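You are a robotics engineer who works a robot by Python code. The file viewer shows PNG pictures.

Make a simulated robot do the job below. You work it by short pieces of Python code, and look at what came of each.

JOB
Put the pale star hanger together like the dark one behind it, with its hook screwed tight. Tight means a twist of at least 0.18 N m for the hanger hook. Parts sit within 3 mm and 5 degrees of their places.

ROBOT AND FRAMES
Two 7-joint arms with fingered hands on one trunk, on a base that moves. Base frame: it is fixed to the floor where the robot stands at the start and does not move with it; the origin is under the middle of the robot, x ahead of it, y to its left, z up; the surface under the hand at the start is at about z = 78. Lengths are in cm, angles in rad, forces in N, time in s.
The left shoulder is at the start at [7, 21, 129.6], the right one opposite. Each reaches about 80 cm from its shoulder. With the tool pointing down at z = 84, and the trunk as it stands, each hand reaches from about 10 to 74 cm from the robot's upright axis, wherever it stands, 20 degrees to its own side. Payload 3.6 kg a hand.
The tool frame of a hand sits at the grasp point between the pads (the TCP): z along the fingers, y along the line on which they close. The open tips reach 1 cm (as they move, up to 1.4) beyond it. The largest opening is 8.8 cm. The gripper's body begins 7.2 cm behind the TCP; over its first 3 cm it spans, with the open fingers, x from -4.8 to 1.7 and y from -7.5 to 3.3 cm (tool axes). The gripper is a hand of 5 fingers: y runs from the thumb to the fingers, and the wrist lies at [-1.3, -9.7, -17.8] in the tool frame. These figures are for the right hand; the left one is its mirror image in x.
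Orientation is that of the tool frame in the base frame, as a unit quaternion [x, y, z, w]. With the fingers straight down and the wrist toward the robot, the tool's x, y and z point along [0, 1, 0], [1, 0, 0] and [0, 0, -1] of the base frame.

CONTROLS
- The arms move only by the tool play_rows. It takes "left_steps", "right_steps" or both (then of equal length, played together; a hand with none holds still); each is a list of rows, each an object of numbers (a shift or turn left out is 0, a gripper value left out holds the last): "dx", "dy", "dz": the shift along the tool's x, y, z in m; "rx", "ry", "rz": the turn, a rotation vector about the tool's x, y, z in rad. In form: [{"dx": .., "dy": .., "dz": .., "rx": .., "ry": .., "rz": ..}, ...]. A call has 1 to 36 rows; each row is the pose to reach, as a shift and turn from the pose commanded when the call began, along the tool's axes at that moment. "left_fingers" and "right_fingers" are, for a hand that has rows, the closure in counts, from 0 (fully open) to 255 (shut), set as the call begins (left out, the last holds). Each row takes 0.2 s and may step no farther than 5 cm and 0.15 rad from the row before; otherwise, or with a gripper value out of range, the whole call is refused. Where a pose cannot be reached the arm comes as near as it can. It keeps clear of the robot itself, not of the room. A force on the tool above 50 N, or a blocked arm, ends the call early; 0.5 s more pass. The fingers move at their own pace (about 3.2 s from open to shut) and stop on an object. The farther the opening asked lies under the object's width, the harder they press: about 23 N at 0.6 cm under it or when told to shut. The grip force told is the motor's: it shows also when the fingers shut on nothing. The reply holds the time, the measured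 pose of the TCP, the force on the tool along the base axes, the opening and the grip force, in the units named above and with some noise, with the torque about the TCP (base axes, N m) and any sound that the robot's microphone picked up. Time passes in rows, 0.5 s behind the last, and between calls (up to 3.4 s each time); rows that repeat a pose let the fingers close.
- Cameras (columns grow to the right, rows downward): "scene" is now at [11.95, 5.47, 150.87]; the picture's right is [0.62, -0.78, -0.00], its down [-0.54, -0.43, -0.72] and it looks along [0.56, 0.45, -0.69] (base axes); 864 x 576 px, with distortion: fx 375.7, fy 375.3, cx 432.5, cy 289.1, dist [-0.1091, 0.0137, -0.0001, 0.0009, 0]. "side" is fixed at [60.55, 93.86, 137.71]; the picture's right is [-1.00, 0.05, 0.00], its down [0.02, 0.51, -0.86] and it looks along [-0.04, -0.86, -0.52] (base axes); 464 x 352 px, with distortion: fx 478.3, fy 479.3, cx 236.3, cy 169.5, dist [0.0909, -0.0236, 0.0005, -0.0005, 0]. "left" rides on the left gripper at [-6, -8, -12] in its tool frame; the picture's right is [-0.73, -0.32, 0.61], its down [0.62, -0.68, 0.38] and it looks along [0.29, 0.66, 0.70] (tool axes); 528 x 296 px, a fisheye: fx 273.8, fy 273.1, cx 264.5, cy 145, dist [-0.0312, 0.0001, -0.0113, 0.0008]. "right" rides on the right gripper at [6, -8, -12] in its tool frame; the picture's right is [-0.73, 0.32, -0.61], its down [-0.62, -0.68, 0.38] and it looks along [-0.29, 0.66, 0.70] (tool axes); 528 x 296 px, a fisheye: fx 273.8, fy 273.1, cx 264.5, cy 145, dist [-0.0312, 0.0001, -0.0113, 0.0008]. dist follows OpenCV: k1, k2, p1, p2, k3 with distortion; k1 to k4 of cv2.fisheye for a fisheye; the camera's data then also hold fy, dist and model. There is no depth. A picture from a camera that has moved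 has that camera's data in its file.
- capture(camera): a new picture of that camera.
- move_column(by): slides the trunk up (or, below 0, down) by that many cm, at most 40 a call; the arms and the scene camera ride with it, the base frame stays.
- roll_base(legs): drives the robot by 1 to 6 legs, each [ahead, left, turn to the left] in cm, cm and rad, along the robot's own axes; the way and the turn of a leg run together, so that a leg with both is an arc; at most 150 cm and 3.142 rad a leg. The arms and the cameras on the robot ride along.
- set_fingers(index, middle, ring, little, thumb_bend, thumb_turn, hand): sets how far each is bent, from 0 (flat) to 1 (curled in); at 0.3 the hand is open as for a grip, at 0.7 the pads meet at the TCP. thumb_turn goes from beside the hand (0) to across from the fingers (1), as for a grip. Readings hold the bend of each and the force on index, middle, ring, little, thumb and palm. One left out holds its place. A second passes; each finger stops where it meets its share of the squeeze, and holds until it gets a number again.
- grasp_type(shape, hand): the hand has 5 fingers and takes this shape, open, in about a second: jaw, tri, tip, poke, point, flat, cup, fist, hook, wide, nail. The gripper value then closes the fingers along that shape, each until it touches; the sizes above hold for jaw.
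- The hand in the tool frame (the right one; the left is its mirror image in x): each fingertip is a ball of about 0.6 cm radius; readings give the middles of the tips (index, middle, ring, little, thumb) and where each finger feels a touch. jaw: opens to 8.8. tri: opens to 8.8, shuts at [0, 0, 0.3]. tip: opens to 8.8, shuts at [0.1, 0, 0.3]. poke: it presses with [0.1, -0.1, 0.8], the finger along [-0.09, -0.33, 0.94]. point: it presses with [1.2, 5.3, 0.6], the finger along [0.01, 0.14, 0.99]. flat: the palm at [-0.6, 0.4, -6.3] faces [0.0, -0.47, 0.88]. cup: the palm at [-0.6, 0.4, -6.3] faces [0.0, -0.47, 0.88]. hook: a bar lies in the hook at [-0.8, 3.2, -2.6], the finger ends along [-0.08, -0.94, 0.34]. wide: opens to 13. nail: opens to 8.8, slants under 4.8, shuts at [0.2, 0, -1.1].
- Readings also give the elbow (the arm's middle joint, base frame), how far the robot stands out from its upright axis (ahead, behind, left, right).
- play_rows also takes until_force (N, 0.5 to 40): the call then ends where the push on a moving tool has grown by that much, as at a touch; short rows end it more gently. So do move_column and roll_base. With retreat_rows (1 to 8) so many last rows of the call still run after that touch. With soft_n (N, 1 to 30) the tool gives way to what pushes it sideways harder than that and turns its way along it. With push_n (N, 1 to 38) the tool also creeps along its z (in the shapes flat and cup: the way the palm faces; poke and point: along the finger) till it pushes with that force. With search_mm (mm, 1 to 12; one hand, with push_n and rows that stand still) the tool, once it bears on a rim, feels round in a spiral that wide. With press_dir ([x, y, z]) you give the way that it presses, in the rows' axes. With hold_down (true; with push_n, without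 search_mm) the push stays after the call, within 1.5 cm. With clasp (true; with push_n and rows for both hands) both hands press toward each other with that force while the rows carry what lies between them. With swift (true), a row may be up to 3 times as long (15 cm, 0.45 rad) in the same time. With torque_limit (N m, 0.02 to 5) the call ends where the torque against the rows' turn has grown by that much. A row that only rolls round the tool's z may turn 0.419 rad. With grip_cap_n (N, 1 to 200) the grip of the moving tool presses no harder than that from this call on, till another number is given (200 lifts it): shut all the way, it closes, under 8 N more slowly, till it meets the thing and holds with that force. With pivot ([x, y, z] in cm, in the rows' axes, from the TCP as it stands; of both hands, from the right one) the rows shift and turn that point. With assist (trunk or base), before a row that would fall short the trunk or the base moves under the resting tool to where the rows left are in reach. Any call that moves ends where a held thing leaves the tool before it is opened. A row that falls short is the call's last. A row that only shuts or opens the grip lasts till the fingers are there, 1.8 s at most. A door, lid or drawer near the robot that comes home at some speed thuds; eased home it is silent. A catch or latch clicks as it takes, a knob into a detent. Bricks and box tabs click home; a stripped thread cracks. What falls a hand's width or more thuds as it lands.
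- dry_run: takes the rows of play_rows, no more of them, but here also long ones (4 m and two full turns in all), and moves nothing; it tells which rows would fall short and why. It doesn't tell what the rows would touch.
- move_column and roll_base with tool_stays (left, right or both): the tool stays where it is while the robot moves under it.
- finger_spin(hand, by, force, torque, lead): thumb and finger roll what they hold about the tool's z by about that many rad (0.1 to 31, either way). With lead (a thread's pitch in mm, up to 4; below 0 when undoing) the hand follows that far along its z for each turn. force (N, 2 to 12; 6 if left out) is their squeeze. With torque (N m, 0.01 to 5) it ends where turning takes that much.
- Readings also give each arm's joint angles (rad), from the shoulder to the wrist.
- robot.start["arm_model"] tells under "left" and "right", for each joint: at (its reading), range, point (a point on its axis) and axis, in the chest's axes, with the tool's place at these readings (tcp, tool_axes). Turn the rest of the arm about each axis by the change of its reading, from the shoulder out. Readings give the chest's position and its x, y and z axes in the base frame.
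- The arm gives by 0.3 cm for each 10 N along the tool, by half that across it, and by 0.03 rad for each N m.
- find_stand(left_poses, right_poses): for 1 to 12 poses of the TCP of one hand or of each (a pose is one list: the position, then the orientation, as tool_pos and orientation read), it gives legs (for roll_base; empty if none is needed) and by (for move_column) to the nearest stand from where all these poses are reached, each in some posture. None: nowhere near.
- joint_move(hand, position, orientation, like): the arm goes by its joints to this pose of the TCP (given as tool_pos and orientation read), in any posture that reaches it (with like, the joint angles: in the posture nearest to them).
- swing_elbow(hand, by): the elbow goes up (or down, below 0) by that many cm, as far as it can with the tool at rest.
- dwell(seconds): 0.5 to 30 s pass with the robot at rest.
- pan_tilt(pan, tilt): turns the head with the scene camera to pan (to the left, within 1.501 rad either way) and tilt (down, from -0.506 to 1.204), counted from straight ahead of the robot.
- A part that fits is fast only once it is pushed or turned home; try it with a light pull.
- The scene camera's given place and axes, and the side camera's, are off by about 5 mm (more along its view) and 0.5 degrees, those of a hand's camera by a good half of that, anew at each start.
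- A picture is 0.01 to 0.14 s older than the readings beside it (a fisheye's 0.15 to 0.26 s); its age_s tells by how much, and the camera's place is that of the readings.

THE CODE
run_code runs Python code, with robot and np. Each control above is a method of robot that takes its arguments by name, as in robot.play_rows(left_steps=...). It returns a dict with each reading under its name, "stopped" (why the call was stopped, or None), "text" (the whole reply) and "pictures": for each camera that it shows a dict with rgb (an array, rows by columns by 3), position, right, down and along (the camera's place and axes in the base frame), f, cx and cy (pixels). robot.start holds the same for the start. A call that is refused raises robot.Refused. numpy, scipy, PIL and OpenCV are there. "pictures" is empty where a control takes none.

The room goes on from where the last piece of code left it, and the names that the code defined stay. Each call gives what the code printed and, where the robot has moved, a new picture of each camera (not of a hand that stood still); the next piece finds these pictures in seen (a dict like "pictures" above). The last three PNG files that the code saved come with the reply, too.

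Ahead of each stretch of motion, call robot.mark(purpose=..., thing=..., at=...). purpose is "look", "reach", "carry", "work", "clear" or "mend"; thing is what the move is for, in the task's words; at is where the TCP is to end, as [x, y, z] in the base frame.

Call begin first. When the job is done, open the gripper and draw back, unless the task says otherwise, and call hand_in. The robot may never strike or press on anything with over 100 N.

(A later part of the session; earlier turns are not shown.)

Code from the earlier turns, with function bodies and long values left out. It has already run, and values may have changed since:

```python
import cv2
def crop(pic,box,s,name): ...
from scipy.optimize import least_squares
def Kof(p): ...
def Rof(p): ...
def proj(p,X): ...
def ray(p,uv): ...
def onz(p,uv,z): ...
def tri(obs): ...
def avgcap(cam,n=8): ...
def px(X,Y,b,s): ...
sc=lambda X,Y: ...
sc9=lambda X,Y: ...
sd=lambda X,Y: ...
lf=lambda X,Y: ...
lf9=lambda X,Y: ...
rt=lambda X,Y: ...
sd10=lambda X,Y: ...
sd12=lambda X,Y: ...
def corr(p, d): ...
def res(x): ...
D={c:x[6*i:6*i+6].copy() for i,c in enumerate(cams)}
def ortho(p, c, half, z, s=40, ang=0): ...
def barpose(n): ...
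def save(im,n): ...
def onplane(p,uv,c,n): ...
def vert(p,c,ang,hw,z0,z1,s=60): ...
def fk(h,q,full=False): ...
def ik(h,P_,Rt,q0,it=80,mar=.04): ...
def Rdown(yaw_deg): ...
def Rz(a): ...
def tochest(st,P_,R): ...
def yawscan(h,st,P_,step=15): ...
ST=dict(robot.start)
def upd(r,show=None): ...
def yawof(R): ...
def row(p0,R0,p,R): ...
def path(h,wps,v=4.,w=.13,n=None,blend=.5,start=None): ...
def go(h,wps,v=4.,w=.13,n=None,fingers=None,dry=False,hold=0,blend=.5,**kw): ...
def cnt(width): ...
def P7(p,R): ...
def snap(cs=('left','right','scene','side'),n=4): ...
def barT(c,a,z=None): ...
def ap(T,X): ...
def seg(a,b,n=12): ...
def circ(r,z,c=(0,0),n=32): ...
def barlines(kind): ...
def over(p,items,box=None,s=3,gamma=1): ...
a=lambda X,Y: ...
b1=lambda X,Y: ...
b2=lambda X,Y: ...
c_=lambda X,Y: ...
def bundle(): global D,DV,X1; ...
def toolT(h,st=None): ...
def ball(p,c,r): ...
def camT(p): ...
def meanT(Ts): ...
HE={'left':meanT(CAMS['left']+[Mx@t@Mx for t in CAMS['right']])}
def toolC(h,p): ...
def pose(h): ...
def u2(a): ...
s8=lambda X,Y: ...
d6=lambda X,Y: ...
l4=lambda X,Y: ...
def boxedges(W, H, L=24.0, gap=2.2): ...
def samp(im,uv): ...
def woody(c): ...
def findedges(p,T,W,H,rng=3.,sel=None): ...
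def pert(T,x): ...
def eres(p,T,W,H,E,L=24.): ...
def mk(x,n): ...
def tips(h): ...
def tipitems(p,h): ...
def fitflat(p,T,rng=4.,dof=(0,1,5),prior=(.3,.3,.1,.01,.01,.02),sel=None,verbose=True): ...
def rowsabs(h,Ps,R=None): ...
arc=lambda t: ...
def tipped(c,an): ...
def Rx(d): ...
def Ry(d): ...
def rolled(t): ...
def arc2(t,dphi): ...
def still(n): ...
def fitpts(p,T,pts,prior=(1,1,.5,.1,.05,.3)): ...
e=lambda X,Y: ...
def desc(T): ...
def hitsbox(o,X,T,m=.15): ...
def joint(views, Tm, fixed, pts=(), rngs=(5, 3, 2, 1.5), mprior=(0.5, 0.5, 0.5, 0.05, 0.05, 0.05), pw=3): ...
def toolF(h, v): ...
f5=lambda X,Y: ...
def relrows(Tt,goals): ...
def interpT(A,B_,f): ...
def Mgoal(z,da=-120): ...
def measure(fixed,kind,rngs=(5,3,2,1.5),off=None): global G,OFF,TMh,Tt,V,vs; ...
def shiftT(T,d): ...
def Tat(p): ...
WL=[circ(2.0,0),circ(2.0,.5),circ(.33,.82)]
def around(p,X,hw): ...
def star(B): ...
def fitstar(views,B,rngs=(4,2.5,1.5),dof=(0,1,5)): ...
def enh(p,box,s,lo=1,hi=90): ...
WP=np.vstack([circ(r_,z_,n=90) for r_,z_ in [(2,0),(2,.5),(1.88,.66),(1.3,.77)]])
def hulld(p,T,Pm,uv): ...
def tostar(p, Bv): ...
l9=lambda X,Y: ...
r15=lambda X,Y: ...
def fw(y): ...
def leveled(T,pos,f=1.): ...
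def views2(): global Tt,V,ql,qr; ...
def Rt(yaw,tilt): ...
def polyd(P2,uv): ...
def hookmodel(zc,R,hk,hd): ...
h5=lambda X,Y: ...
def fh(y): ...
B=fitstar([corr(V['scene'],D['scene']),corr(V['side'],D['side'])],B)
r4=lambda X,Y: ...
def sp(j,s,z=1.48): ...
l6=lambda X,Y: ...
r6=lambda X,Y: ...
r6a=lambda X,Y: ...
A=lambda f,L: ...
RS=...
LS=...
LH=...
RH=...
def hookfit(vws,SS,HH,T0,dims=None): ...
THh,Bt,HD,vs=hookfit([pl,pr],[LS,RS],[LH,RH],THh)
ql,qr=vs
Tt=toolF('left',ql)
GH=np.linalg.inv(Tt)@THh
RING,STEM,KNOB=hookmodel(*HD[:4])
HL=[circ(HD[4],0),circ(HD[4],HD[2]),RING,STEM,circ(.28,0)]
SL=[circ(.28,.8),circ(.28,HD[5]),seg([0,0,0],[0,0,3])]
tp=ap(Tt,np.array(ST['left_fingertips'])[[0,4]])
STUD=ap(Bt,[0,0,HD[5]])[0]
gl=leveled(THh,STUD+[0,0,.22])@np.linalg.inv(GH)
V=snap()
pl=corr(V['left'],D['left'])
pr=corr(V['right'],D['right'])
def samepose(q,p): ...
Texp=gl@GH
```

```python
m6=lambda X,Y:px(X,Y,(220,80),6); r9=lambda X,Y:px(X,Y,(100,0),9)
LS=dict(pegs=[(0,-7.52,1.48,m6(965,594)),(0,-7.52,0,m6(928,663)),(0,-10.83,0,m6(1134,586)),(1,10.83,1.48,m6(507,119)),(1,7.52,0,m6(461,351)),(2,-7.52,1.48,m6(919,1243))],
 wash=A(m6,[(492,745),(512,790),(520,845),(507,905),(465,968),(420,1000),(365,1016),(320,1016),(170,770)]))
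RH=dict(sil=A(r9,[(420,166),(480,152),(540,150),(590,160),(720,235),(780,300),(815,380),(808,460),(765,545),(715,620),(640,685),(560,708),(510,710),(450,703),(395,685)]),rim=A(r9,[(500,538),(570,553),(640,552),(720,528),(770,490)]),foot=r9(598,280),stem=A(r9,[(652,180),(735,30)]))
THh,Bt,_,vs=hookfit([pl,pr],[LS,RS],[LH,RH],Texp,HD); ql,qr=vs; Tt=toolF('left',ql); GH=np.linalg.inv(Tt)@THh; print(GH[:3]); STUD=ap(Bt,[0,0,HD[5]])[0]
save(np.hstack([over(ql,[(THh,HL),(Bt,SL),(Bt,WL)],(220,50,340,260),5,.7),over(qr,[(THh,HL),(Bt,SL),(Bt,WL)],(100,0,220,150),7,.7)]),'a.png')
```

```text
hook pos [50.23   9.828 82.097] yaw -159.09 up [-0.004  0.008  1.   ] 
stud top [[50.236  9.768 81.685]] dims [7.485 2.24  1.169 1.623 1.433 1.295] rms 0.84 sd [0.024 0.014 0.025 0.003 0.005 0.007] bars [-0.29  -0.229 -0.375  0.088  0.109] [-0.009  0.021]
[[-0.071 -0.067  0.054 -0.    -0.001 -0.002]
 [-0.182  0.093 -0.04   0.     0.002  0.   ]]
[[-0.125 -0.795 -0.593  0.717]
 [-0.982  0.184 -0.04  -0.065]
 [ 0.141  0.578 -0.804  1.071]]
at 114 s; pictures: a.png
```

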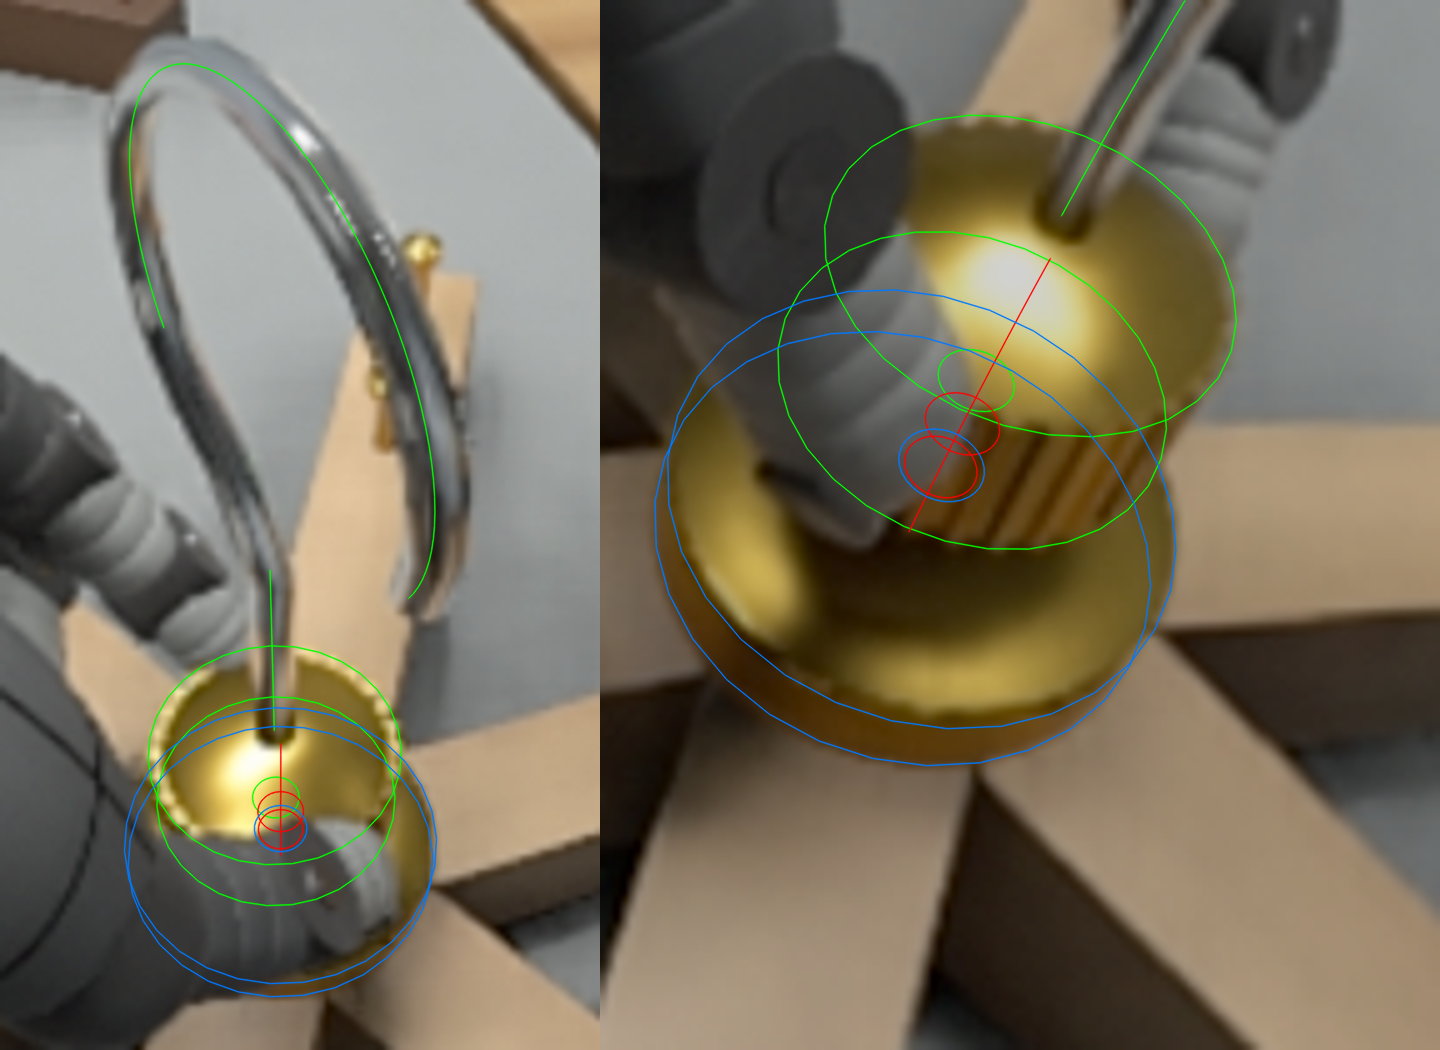

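```python
gs=[shiftT(Tt,[.0,-.06,-z]) for z in (.12,.26,.38,.48,.57,.66,.75,.84)]
r=upd(robot.play_rows(left_steps=relrows(Tt,gs),until_force=3),['left'])
Vp=V; V=snap(); pl=corr(V['left'],D['left']); pr=corr(V['right'],D['right'])
Texp=THh.copy(); Texp[:3,3]=STUD
save(np.hstack([over(samepose(ql,pl),[(THh,HL)],(220,50,340,260),5,.7),over(samepose(qr,pr),[(Texp,HL),(Bt,SL),(Bt,WL)],(100,0,220,150),7,.7)]),'a.png')
def track(p0,p1,uv,hw=5,sr=12,up=4):
    a=cv2.resize(p0['rgb'],None,fx=up,fy=up,interpolation=cv2.INTER_CUBIC); b=cv2.resize(p1['rgb'],None,fx=up,fy=up,interpolation=cv2.INTER_CUBIC)
    m=(hw+sr)*up; a=cv2.copyMakeBorder(a,m,m,m,m,cv2.BORDER_REPLICATE); b=cv2.copyMakeBorder(b,m,m,m,m,cv2.BORDER_REPLICATE)
    u,v=np.round((np.array(uv)+.5)*up).astype(int)+m; t=a[v-hw*up:v+hw*up,u-hw*up:u+hw*up]; s=b[v-m:v+m,u-m:u+m]
    c=cv2.matchTemplate(s,t,cv2.TM_CCOEFF_NORMED); k=np.unravel_index(c.argmax(),c.shape); return (np.array(k[::-1])-sr*up)/up,c.max()
print('right foot',track(Vp['right'],V['right'],RH['foot'],7)); print([track(Vp['left'],V['left'],g[3]) for g in LS['pegs']]); print([track(Vp['right'],V['right'],g[3]) for g in RS['pegs'][:5]])
```

```text
t 116.5 stopped: stopped in row 8 (left hand): the force on the tool changed by as much as was asked; the commanded pose now lies on the row's line, as far along as the tool got {'left_touch': [[-0.04, 1.3, 0.27], None, None, None, [-0.23, -1.42, 0.32]], 'right_touch': [[0.48, 0.98, 0.41], [-0.9, 0.86, 0.43], [-2.28, 0.64, 0.06], None, [-0.02, -1.02, 0.2]], "left joints allow a turn about the tool's z of": [5.76, 0.0], 'stopped in row 8 (left hand)': "the force on the tool changed by as much as was asked; the commanded pose now lies on the row's line, as far along as the tool got"}
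  left [50.371  9.858 82.716] yaw 10.20 z-axis [ 0.077 -0.594 -0.801] F [-0.2, -1.4, 0.7] M [-0.01, 0.02, -0.02] w 1.79 g 20.1 [18.8, 0.0, 0.0, 0.0, 20.6, 0.0] q [-0.588, 0.021, -0.691, 1.934, -0.522, -0.616, 1.154]
right foot (array([-3.25,  9.25]), np.float32(0.9951265))
[(array([ 3.25, -4.75]), np.float32(0.9770821)), (array([ 2.75, -4.25]), np.float32(0.9693658)), (array([ 2.5 , -4.25]), np.float32(0.9389172)), (array([ 1.25, -6.5 ]), np.float32(0.62084615)), (array([ 9.25, -0.5 ]), np.float32(0.83211434)), (array([ 4.5 , -1.25]), np.float32(0.98448795))]
[(array([-0.25, -0.5 ]), np.float32(0.98757344)), (array([-0.5 , -0.75]), np.float32(0.9729325)), (array([-0.5,  0.5]), np.float32(0.982078)), (array([ 0.  , -0.25]), np.float32(0.9963834)), (array([-0.5,  0.5]), np.float32(0.9962087))]
at 117 s; pictures: scene, left, side, a.png
```

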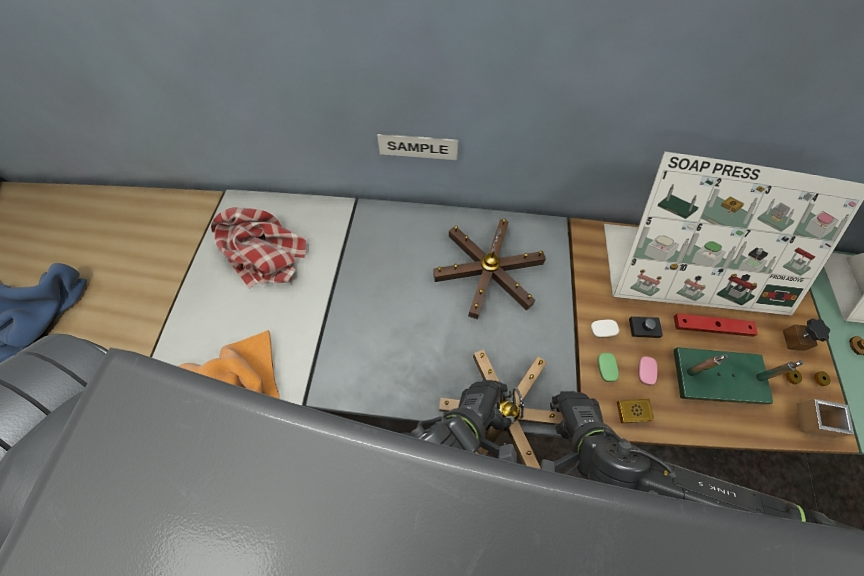

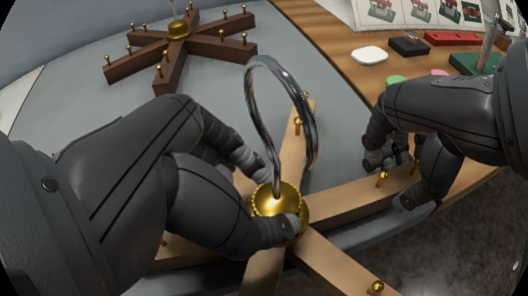

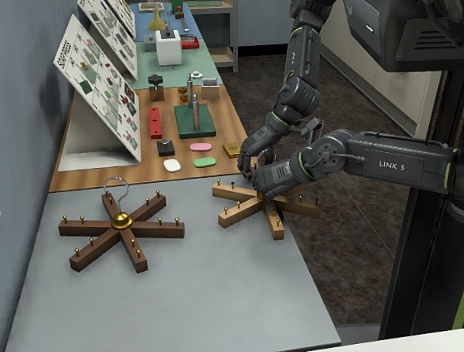

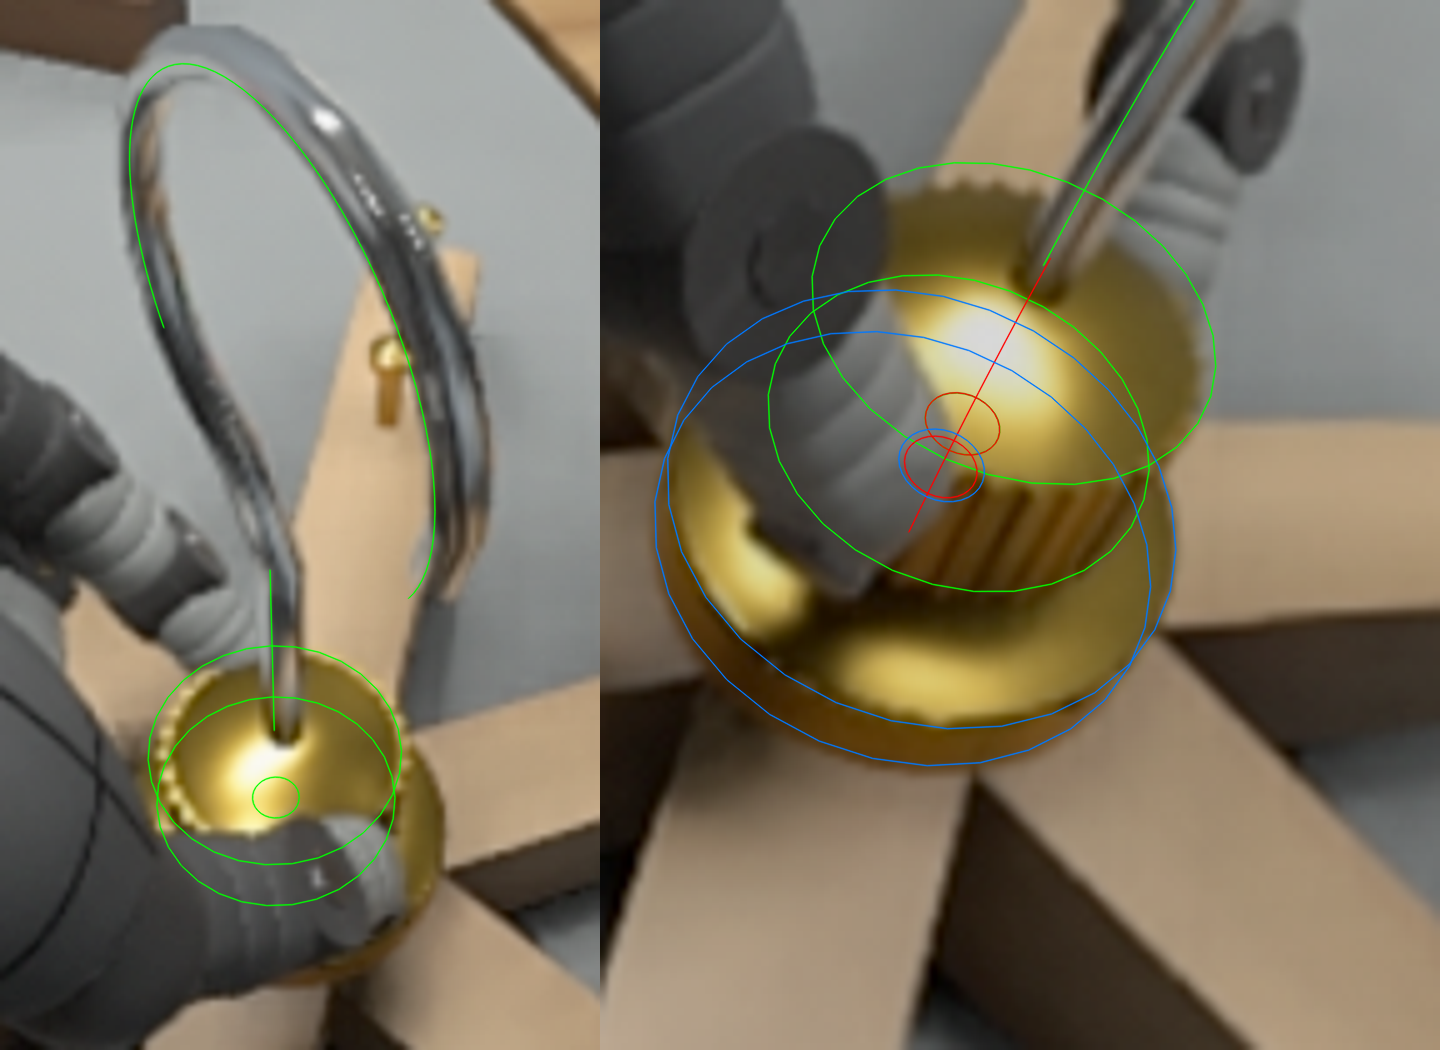

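```python
LS2=dict(pegs=[(j,s_,z,uv+track(Vp['left'],V['left'],uv)[0]) for k,(j,s_,z,uv) in enumerate(LS['pegs']) if k in (0,1,2,5)]+[(1,7.52,1.48,px(390,355,(220,50),5)),(1,7.52,0,px(389,418,(220,50),5))])
df=np.array([-3.25,9.25])-[-.4,0]; RH2={k:v+df for k,v in RH.items()}
dk=track(Vp['left'],V['left'],LH['foot'],6)[0]; dr=track(Vp['left'],V['left'],l6(400,235),8)[0]; print(dk,dr)
LH2=dict(sil=LH['sil']+dk,foot=LH['foot']+dk,ring=A(lambda X,Y:px(X,Y,(220,50),5),[(462,500),(452,410),(425,310),(385,210),(330,120),(270,65),(210,50),(160,75),(142,150),(150,230)]),end=px(440,578,(220,50),5))
THh,Bt,_,vs=hookfit([pl,pr],[LS2,RS],[LH2,RH2],Texp,HD); ql,qr=vs; Tt=toolF('left',ql); STUD=ap(Bt,[0,0,HD[5]])[0]; OFF=Tt[:3,3]-pose('left')[0]; print(OFF)
def turnT(T,c,deg,dz=0):
    Q=np.eye(4); Q[:3,:3]=Rz(np.radians(deg)); Q[:3,3]=c-Q[:3,:3]@c+[0,0,dz]; return Q@T
def ease(n,a=.15):
    t=np.arange(1,n+1)/n; return np.where(t<a,t*t/(2*a),np.where(t>1-a,1-a-(1-t)**2/(2*a),t-a/2))/(1-a)
rows=relrows(Tt,[turnT(Tt,STUD,-120*f) for f in ease(18)])
txt=robot.dry_run(left_steps=rows)['text']; print(txt)
if 'every row' in txt and np.linalg.norm(THh[:2,3]-STUD[:2])<.12:
    robot.mark(purpose='work',thing='hanger hook',at=[float(v) for v in turnT(Tt,STUD,-120)[:3,3]])
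    V_on=V
    r=upd(robot.play_rows(left_steps=rows,push_n=3,press_dir=[float(v) for v in Tt[:3,:3].T@[0,0,-1]],torque_limit=.15),['left','right'])
    V=snap(); pl=corr(V['left'],D['left']); pr=corr(V['right'],D['right'])
    save(np.hstack([over(samepose(ql,pl),[(THh,HL)],(220,50,340,260),5,.7),over(samepose(qr,pr),[(THh,HL),(Bt,SL),(Bt,WL)],(100,0,220,150),7,.7)]),'a.png')
```

```text
[ 1.75 -0.25] [ 5.25 -3.5 ]
hook pos [50.207  9.7   81.576] yaw -158.27 up [0.008 0.002 1.   ] 
stud top [[50.237  9.767 81.685]] dims [7.485 2.24  1.17  1.623 1.433 1.295] rms 1.04 sd [0.025 0.014 0.028 0.004 0.006 0.008] bars [-0.185 -0.19  -0.284  0.118  0.177] [-0.003  0.021]
[[-0.05   0.005  0.031  0.001  0.001 -0.003]
 [-0.157  0.101 -0.003  0.001  0.     0.001]]
[ 0.036  0.023 -0.016]
every row is in reach
left fingertips at the last pose, as now bent (base frame): [[49.4, 8.4, 82.4], [53.5, 8.6, 86.1], [55.0, 8.2, 85.7], [56.0, 8.0, 85.5], [50.5, 11.5, 82.6]]
t 122.3 stopped: None {'left_touch': [[0.0, 1.25, 0.29], None, None, None, [0.03, -1.32, 0.32]], 'right_touch': [[0.51, 1.01, 0.41], [-0.91, 0.9, 0.42], [-2.29, 0.74, 0.03], None, [0.05, -1.06, 0.19]], "left joints allow a turn about the tool's z of": [0.524, -2.269]}
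  left [50.333  9.864 82.739] yaw -109.95 z-axis [-0.555  0.237 -0.797] F [2.2, -2.0, 1.2] M [0.03, -0.03, 0.04] w 1.9 g 19.8 [20.1, 0.0, 0.1, 0.0, 20.1, 0.0] q [0.707, 0.093, -1.468, 1.227, 1.623, -1.285, -0.737]
  right [51.45   0.868 79.593] yaw 12.79 z-axis [-0.002  0.002 -1.   ] F [-0.2, 2.0, -0.2] M [0.01, -0.02, 0.0] w 1.11 g 18.0 [9.8, 3.8, 2.8, 0.0, 17.6, 0.1] q [0.178, 1.028, -1.435, 2.155, -0.389, -0.995, 1.494]
at 122 s; pictures: scene, left, side, a.png
```

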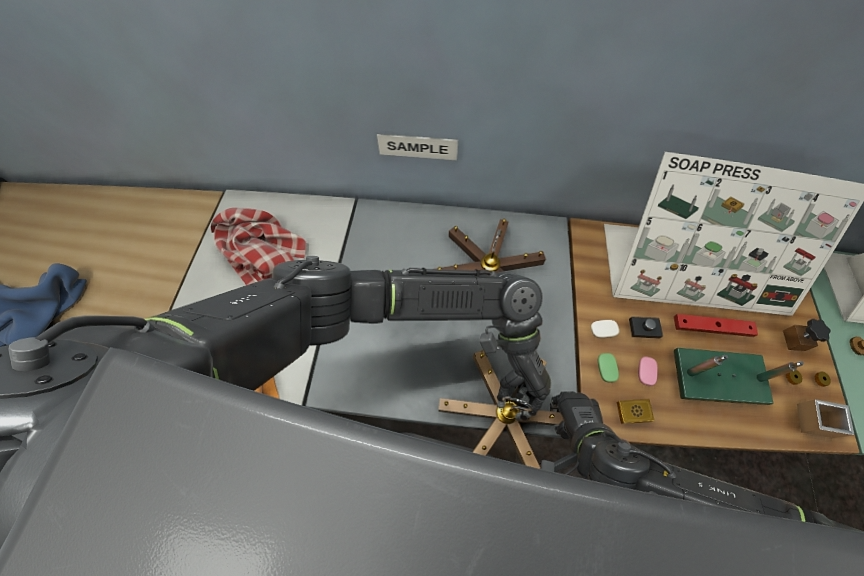

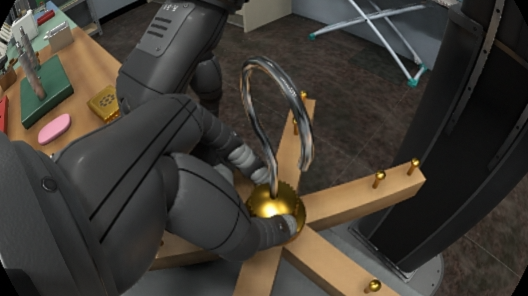

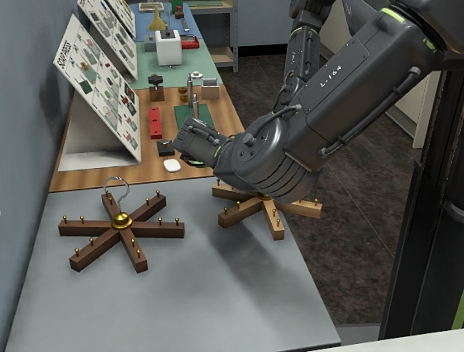

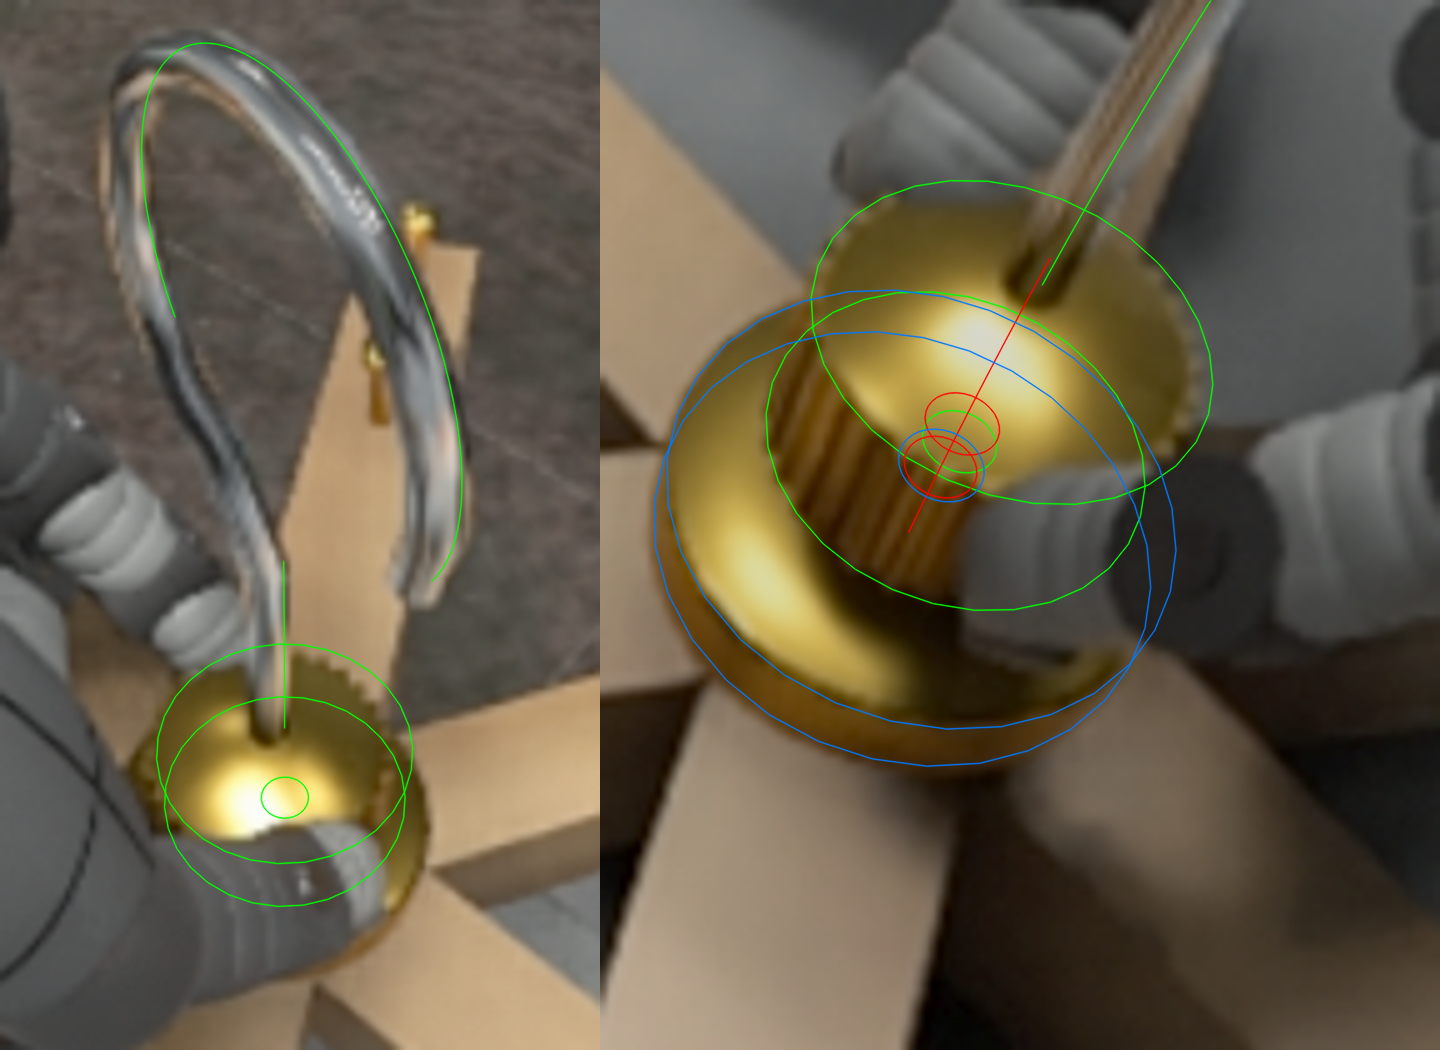

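```python
TIPM=np.array([.08,-.13,.27])
def hookpose(yaw,zt,tilt=41): R=Rt(yaw,tilt); T=np.eye(4); T[:3,:3]=R; T[:3,3]=np.r_[STUD[:2],zt]-R@TIPM; return T
def curT(h='left'): p,R=pose(h); T=np.eye(4); T[:3,:3]=R; T[:3,3]=p; return T
def backrows(y1,zt):
    T0=curT(); y0=yawof(T0[:3,:3]); T1=shiftT(hookpose(y1,zt),-OFF); T1b=turnT(T1,STUD,y0-y1); n=int(np.ceil(np.radians(y1-y0)/.145/.9))
    return relrows(T0,[turnT(interpT(T0,T1b,min(1,f*3)),STUD,(y1-y0)*f) for f in np.r_[0,ease(n,.1)]])
for y1 in (40,30,22,15):
    txt=robot.dry_run(left_steps=backrows(y1,82.4))['text']; print(y1,txt[:230])
print(robot.dry_run(left_steps=relrows(curT(),[hookpose(y,82.3) for y in (-110,-115,-120,-125)]))['text'][:300])
for y in (10,20,30): print(y,(hookpose(y,82.3)@HE['left'])[:3,3],V['right']['position'])
```

```text
40 every row is in reach
left fingertips at the last pose, as now bent (base frame): [[51.5, 10.7, 82.4], [47.6, 12.6, 85.8], [46.4, 13.6, 85.3], [45.8, 14.3, 85.0], [48.9, 8.6, 82.4]]
30 every row is in reach
left fingertips at the last pose, as now bent (base frame): [[51.7, 10.5, 82.4], [48.1, 13.0, 85.8], [47.2, 14.2, 85.3], [46.6, 15.0, 85.0], [48.8, 8.9, 82.4]]
22 every row is in reach
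left fingertips at the last pose, as now bent (base frame): [[51.8, 10.2, 82.4], [48.6, 13.2, 85.8], [47.8, 14.6, 85.3], [47.4, 15.4, 85.0], [48.7, 9.1, 82.4]]
15 every row is in reach
left fingertips at the last pose, as now bent (base frame): [[51.8, 10.0, 82.4], [49.1, 13.4, 85.8], [48.5, 14.8, 85.3], [48.1, 15.7, 85.0], [48.6, 9.2, 82.4]]
every row is in reach
left fingertips at the last pose, as now bent (base frame): [[49.1, 8.3, 82.3], [53.4, 7.5, 85.7], [54.7, 6.8, 85.2], [55.6, 6.4, 84.9], [51.0, 11.0, 82.3]]
10 [41.933 11.94  95.52 ] [42.44  4.83 91.68]
20 [41.682 10.465 95.52 ] [42.44  4.83 91.68]
30 [41.691  8.969 95.52 ] [42.44  4.83 91.68]
at 122 s; pictures: scene, side
```

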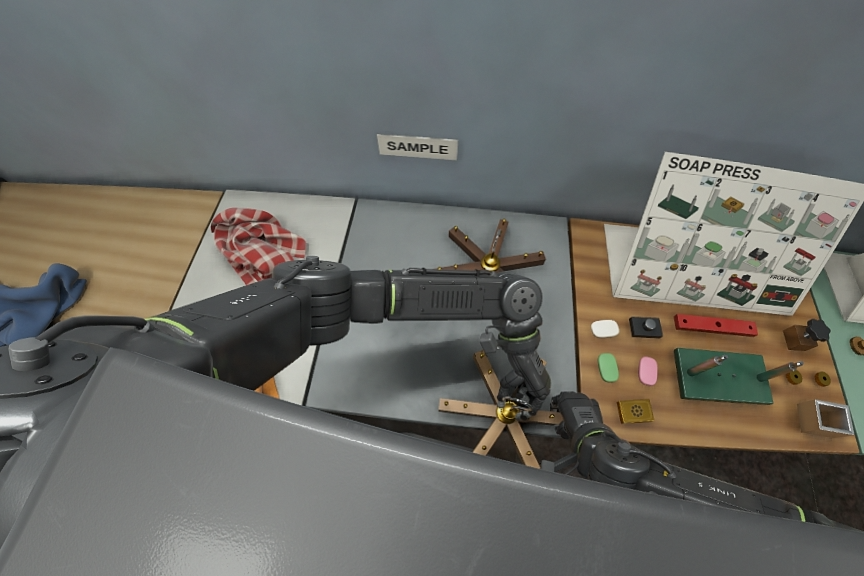

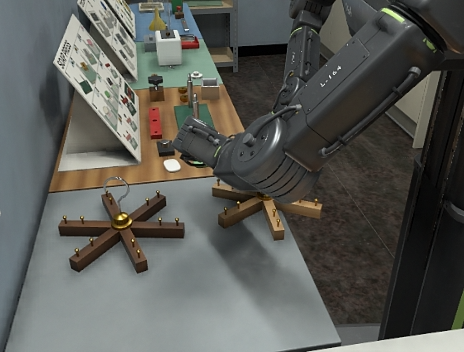

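```python
def show(tag=''):
    global V,pl,pr
    V=snap(); pl=corr(V['left'],D['left']); pr=corr(V['right'],D['right'])
    save(np.hstack([over(pl,[],(190,30,370,240),5,.7),over(samepose(qr,pr),[(THh,HL),(Bt,SL),(Bt,WL)],(100,0,200,150),7,.7)]),'a%s.png'%tag)
def back(zt,y1=20):
    robot.mark(purpose='work',thing='hanger hook',at=[float(v) for v in hookpose(y1,zt)[:3,3]])
    upd(robot.play_rows(left_steps=still(1),left_fingers=cnt(4.1)))
    return upd(robot.play_rows(left_steps=backrows(y1,zt)[1:]),['left'])
r=back(82.38); show(); print(tips('left')[[0,4]])
```

```text
t 130.1 stopped: None {'right_touch': [[0.51, 0.98, 0.44], [-0.92, 0.96, 0.31], [-2.33, 0.71, 0.0], None, [-0.09, -1.14, 0.21]], "left joints allow a turn about the tool's z of": [3.316, -1.047]}
  left [50.338  9.726 82.605] yaw 19.96 z-axis [ 0.224 -0.614 -0.757] F [0.8, -0.1, -0.1] M [0.0, 0.04, 0.0] w 4.2 g 0.1 [0.0, 0.0, 0.1, 0.1, 0.0, 0.0] q [0.393, 0.319, -1.855, 1.862, 2.499, 1.401, -0.588]
[[52.876 10.415 82.295]
 [47.735  8.662 82.473]]
at 130 s; pictures: scene, left, side, a.png
```

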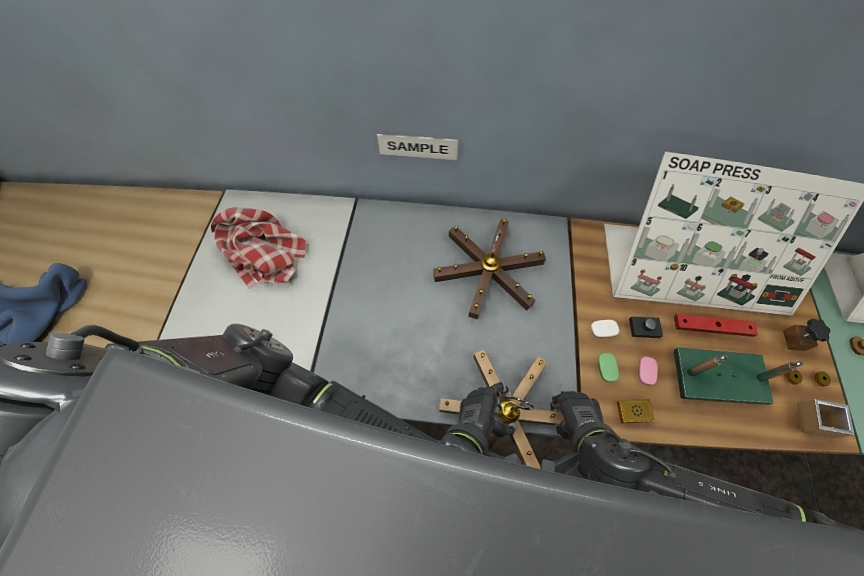

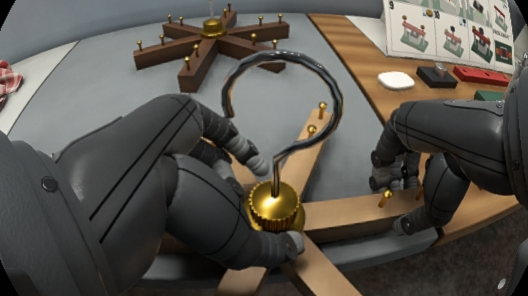

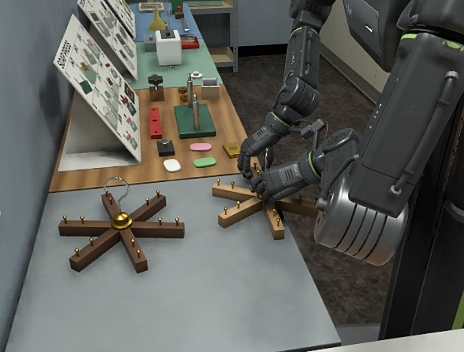

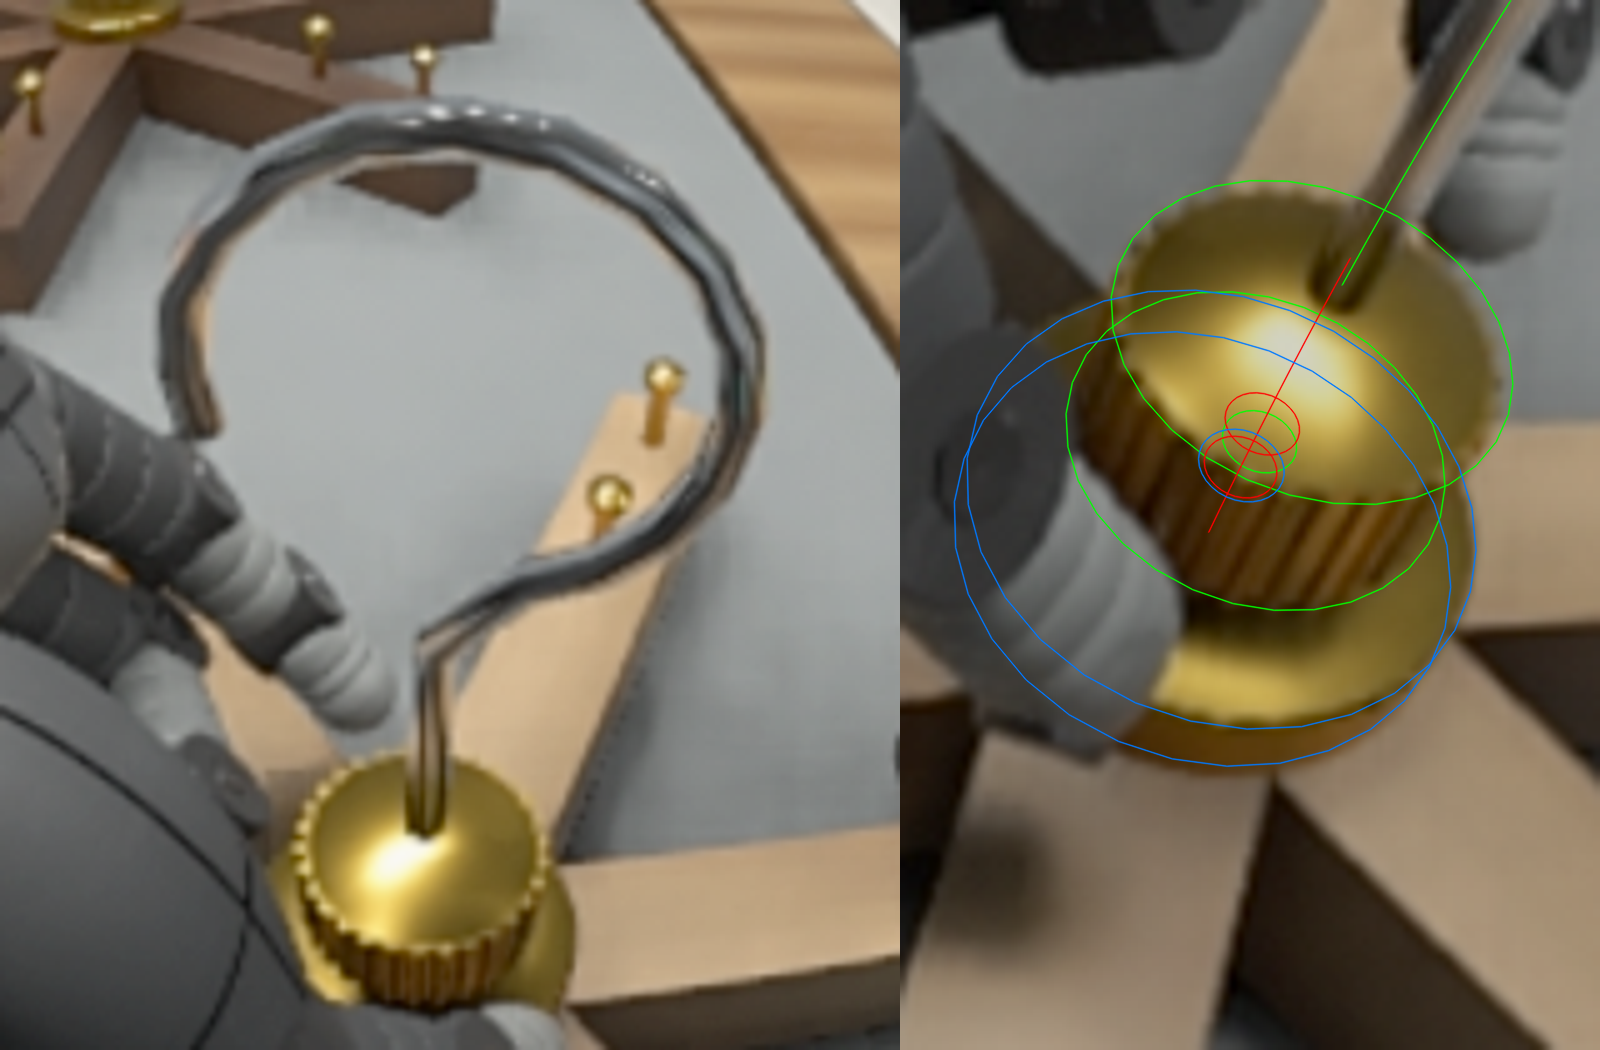

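```python
FOOT=[]
def footpx(V):
    # top of the knob in the right picture, relative to the star
    d,c=track(V_ref['right'],V['right'],foot_ref,5,8); s=np.mean([track(V_ref['right'],V['right'],g[3],6,5)[0] for g in (RS['pegs'][2],RS['pegs'][4])],0); return d,round(float(c),2),s
V_ref=V; foot_ref=px(438,285,(100,0),7)
def fwdrows(y1=-115,step=.13,dz=0):
    T0=curT(); y0=yawof(T0[:3,:3]); n=int(np.ceil(np.radians(y0-y1)/step/.9)); return T0,relrows(T0,[turnT(T0,STUD-OFF,(y1-y0)*f,dz*f) for f in ease(n,.1)])
def fwd(y1=-115,cap=16,tl=.12):
    T0,rows=fwdrows(y1); txt=robot.dry_run(left_steps=rows)['text']
    if 'every row' not in txt: print(txt); return None
    robot.mark(purpose='work',thing='hanger hook',at=[float(v) for v in T0[:3,3]])
    upd(robot.play_rows(left_steps=still(1),left_fingers=255,grip_cap_n=cap),['left'])
    T0,rows=fwdrows(y1)
    return upd(robot.play_rows(left_steps=rows,push_n=2,press_dir=[float(v) for v in T0[:3,:3].T@[0,0,-1]],torque_limit=tl),['left','right'])
print(ST['left_elbow'])
r=fwd(); show(); print(footpx(V))
```

```text
[43.1, 46.44, 101.39]
t 132.2 stopped: None {'left_mean force': [-0.12, -0.61, -0.03], 'left_touch': [[0.03, 1.28, 0.27], None, None, None, [0.08, -1.41, 0.21]], 'right_mean force': [0.04, 0.42, -0.18], 'right_touch': [[0.41, 0.98, 0.28], [-0.85, 0.86, 0.26], [-2.29, 0.73, -0.02], None, [-0.06, -1.13, 0.17]], "left joints allow a turn about the tool's z of": [3.316, -1.047]}
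  left [50.362  9.588 82.567] yaw 19.94 z-axis [ 0.224 -0.613 -0.757] F [0.6, -2.0, 0.8] M [0.0, 0.02, 0.0] w 2.18 g 9.1 [14.1, 0.0, 0.0, 0.1, 14.2, 0.1] q [0.391, 0.316, -1.857, 1.859, 2.499, 1.401, -0.588]
t 138.3 stopped: None {'left_touch': [[0.11, 1.48, 0.32], None, None, None, [0.05, -1.25, 0.22]], 'right_touch': [[0.63, 0.93, 0.3], [-0.92, 0.86, 0.34], [-2.23, 0.64, 0.03], None, [-0.07, -1.08, 0.16]], "left joints allow a turn about the tool's z of": [0.349, -0.698]}
  left [49.911  9.812 82.6  ] yaw -114.96 z-axis [-0.595  0.27  -0.757] F [2.4, -2.9, 1.4] M [-0.03, 0.02, 0.04] w 2.11 g 15.7 [16.0, 0.1, 0.1, 0.0, 14.3, 0.0] q [1.108, -0.082, -2.196, 1.087, 2.52, -1.004, -1.114]
  right [51.482  0.857 79.568] yaw 12.75 z-axis [-0.002  0.002 -1.   ] F [-0.8, 2.0, 0.2] M [-0.04, 0.0, 0.0] w 1.25 g 18.3 [9.4, 4.7, 2.9, 0.0, 17.6, 0.1] q [0.178, 1.028, -1.435, 2.155, -0.389, -0.997, 1.494]
(array([-5.75,  3.75]), 0.96, array([ 4.5 , -4.25]))
at 138 s; pictures: scene, left, side, a.png
```

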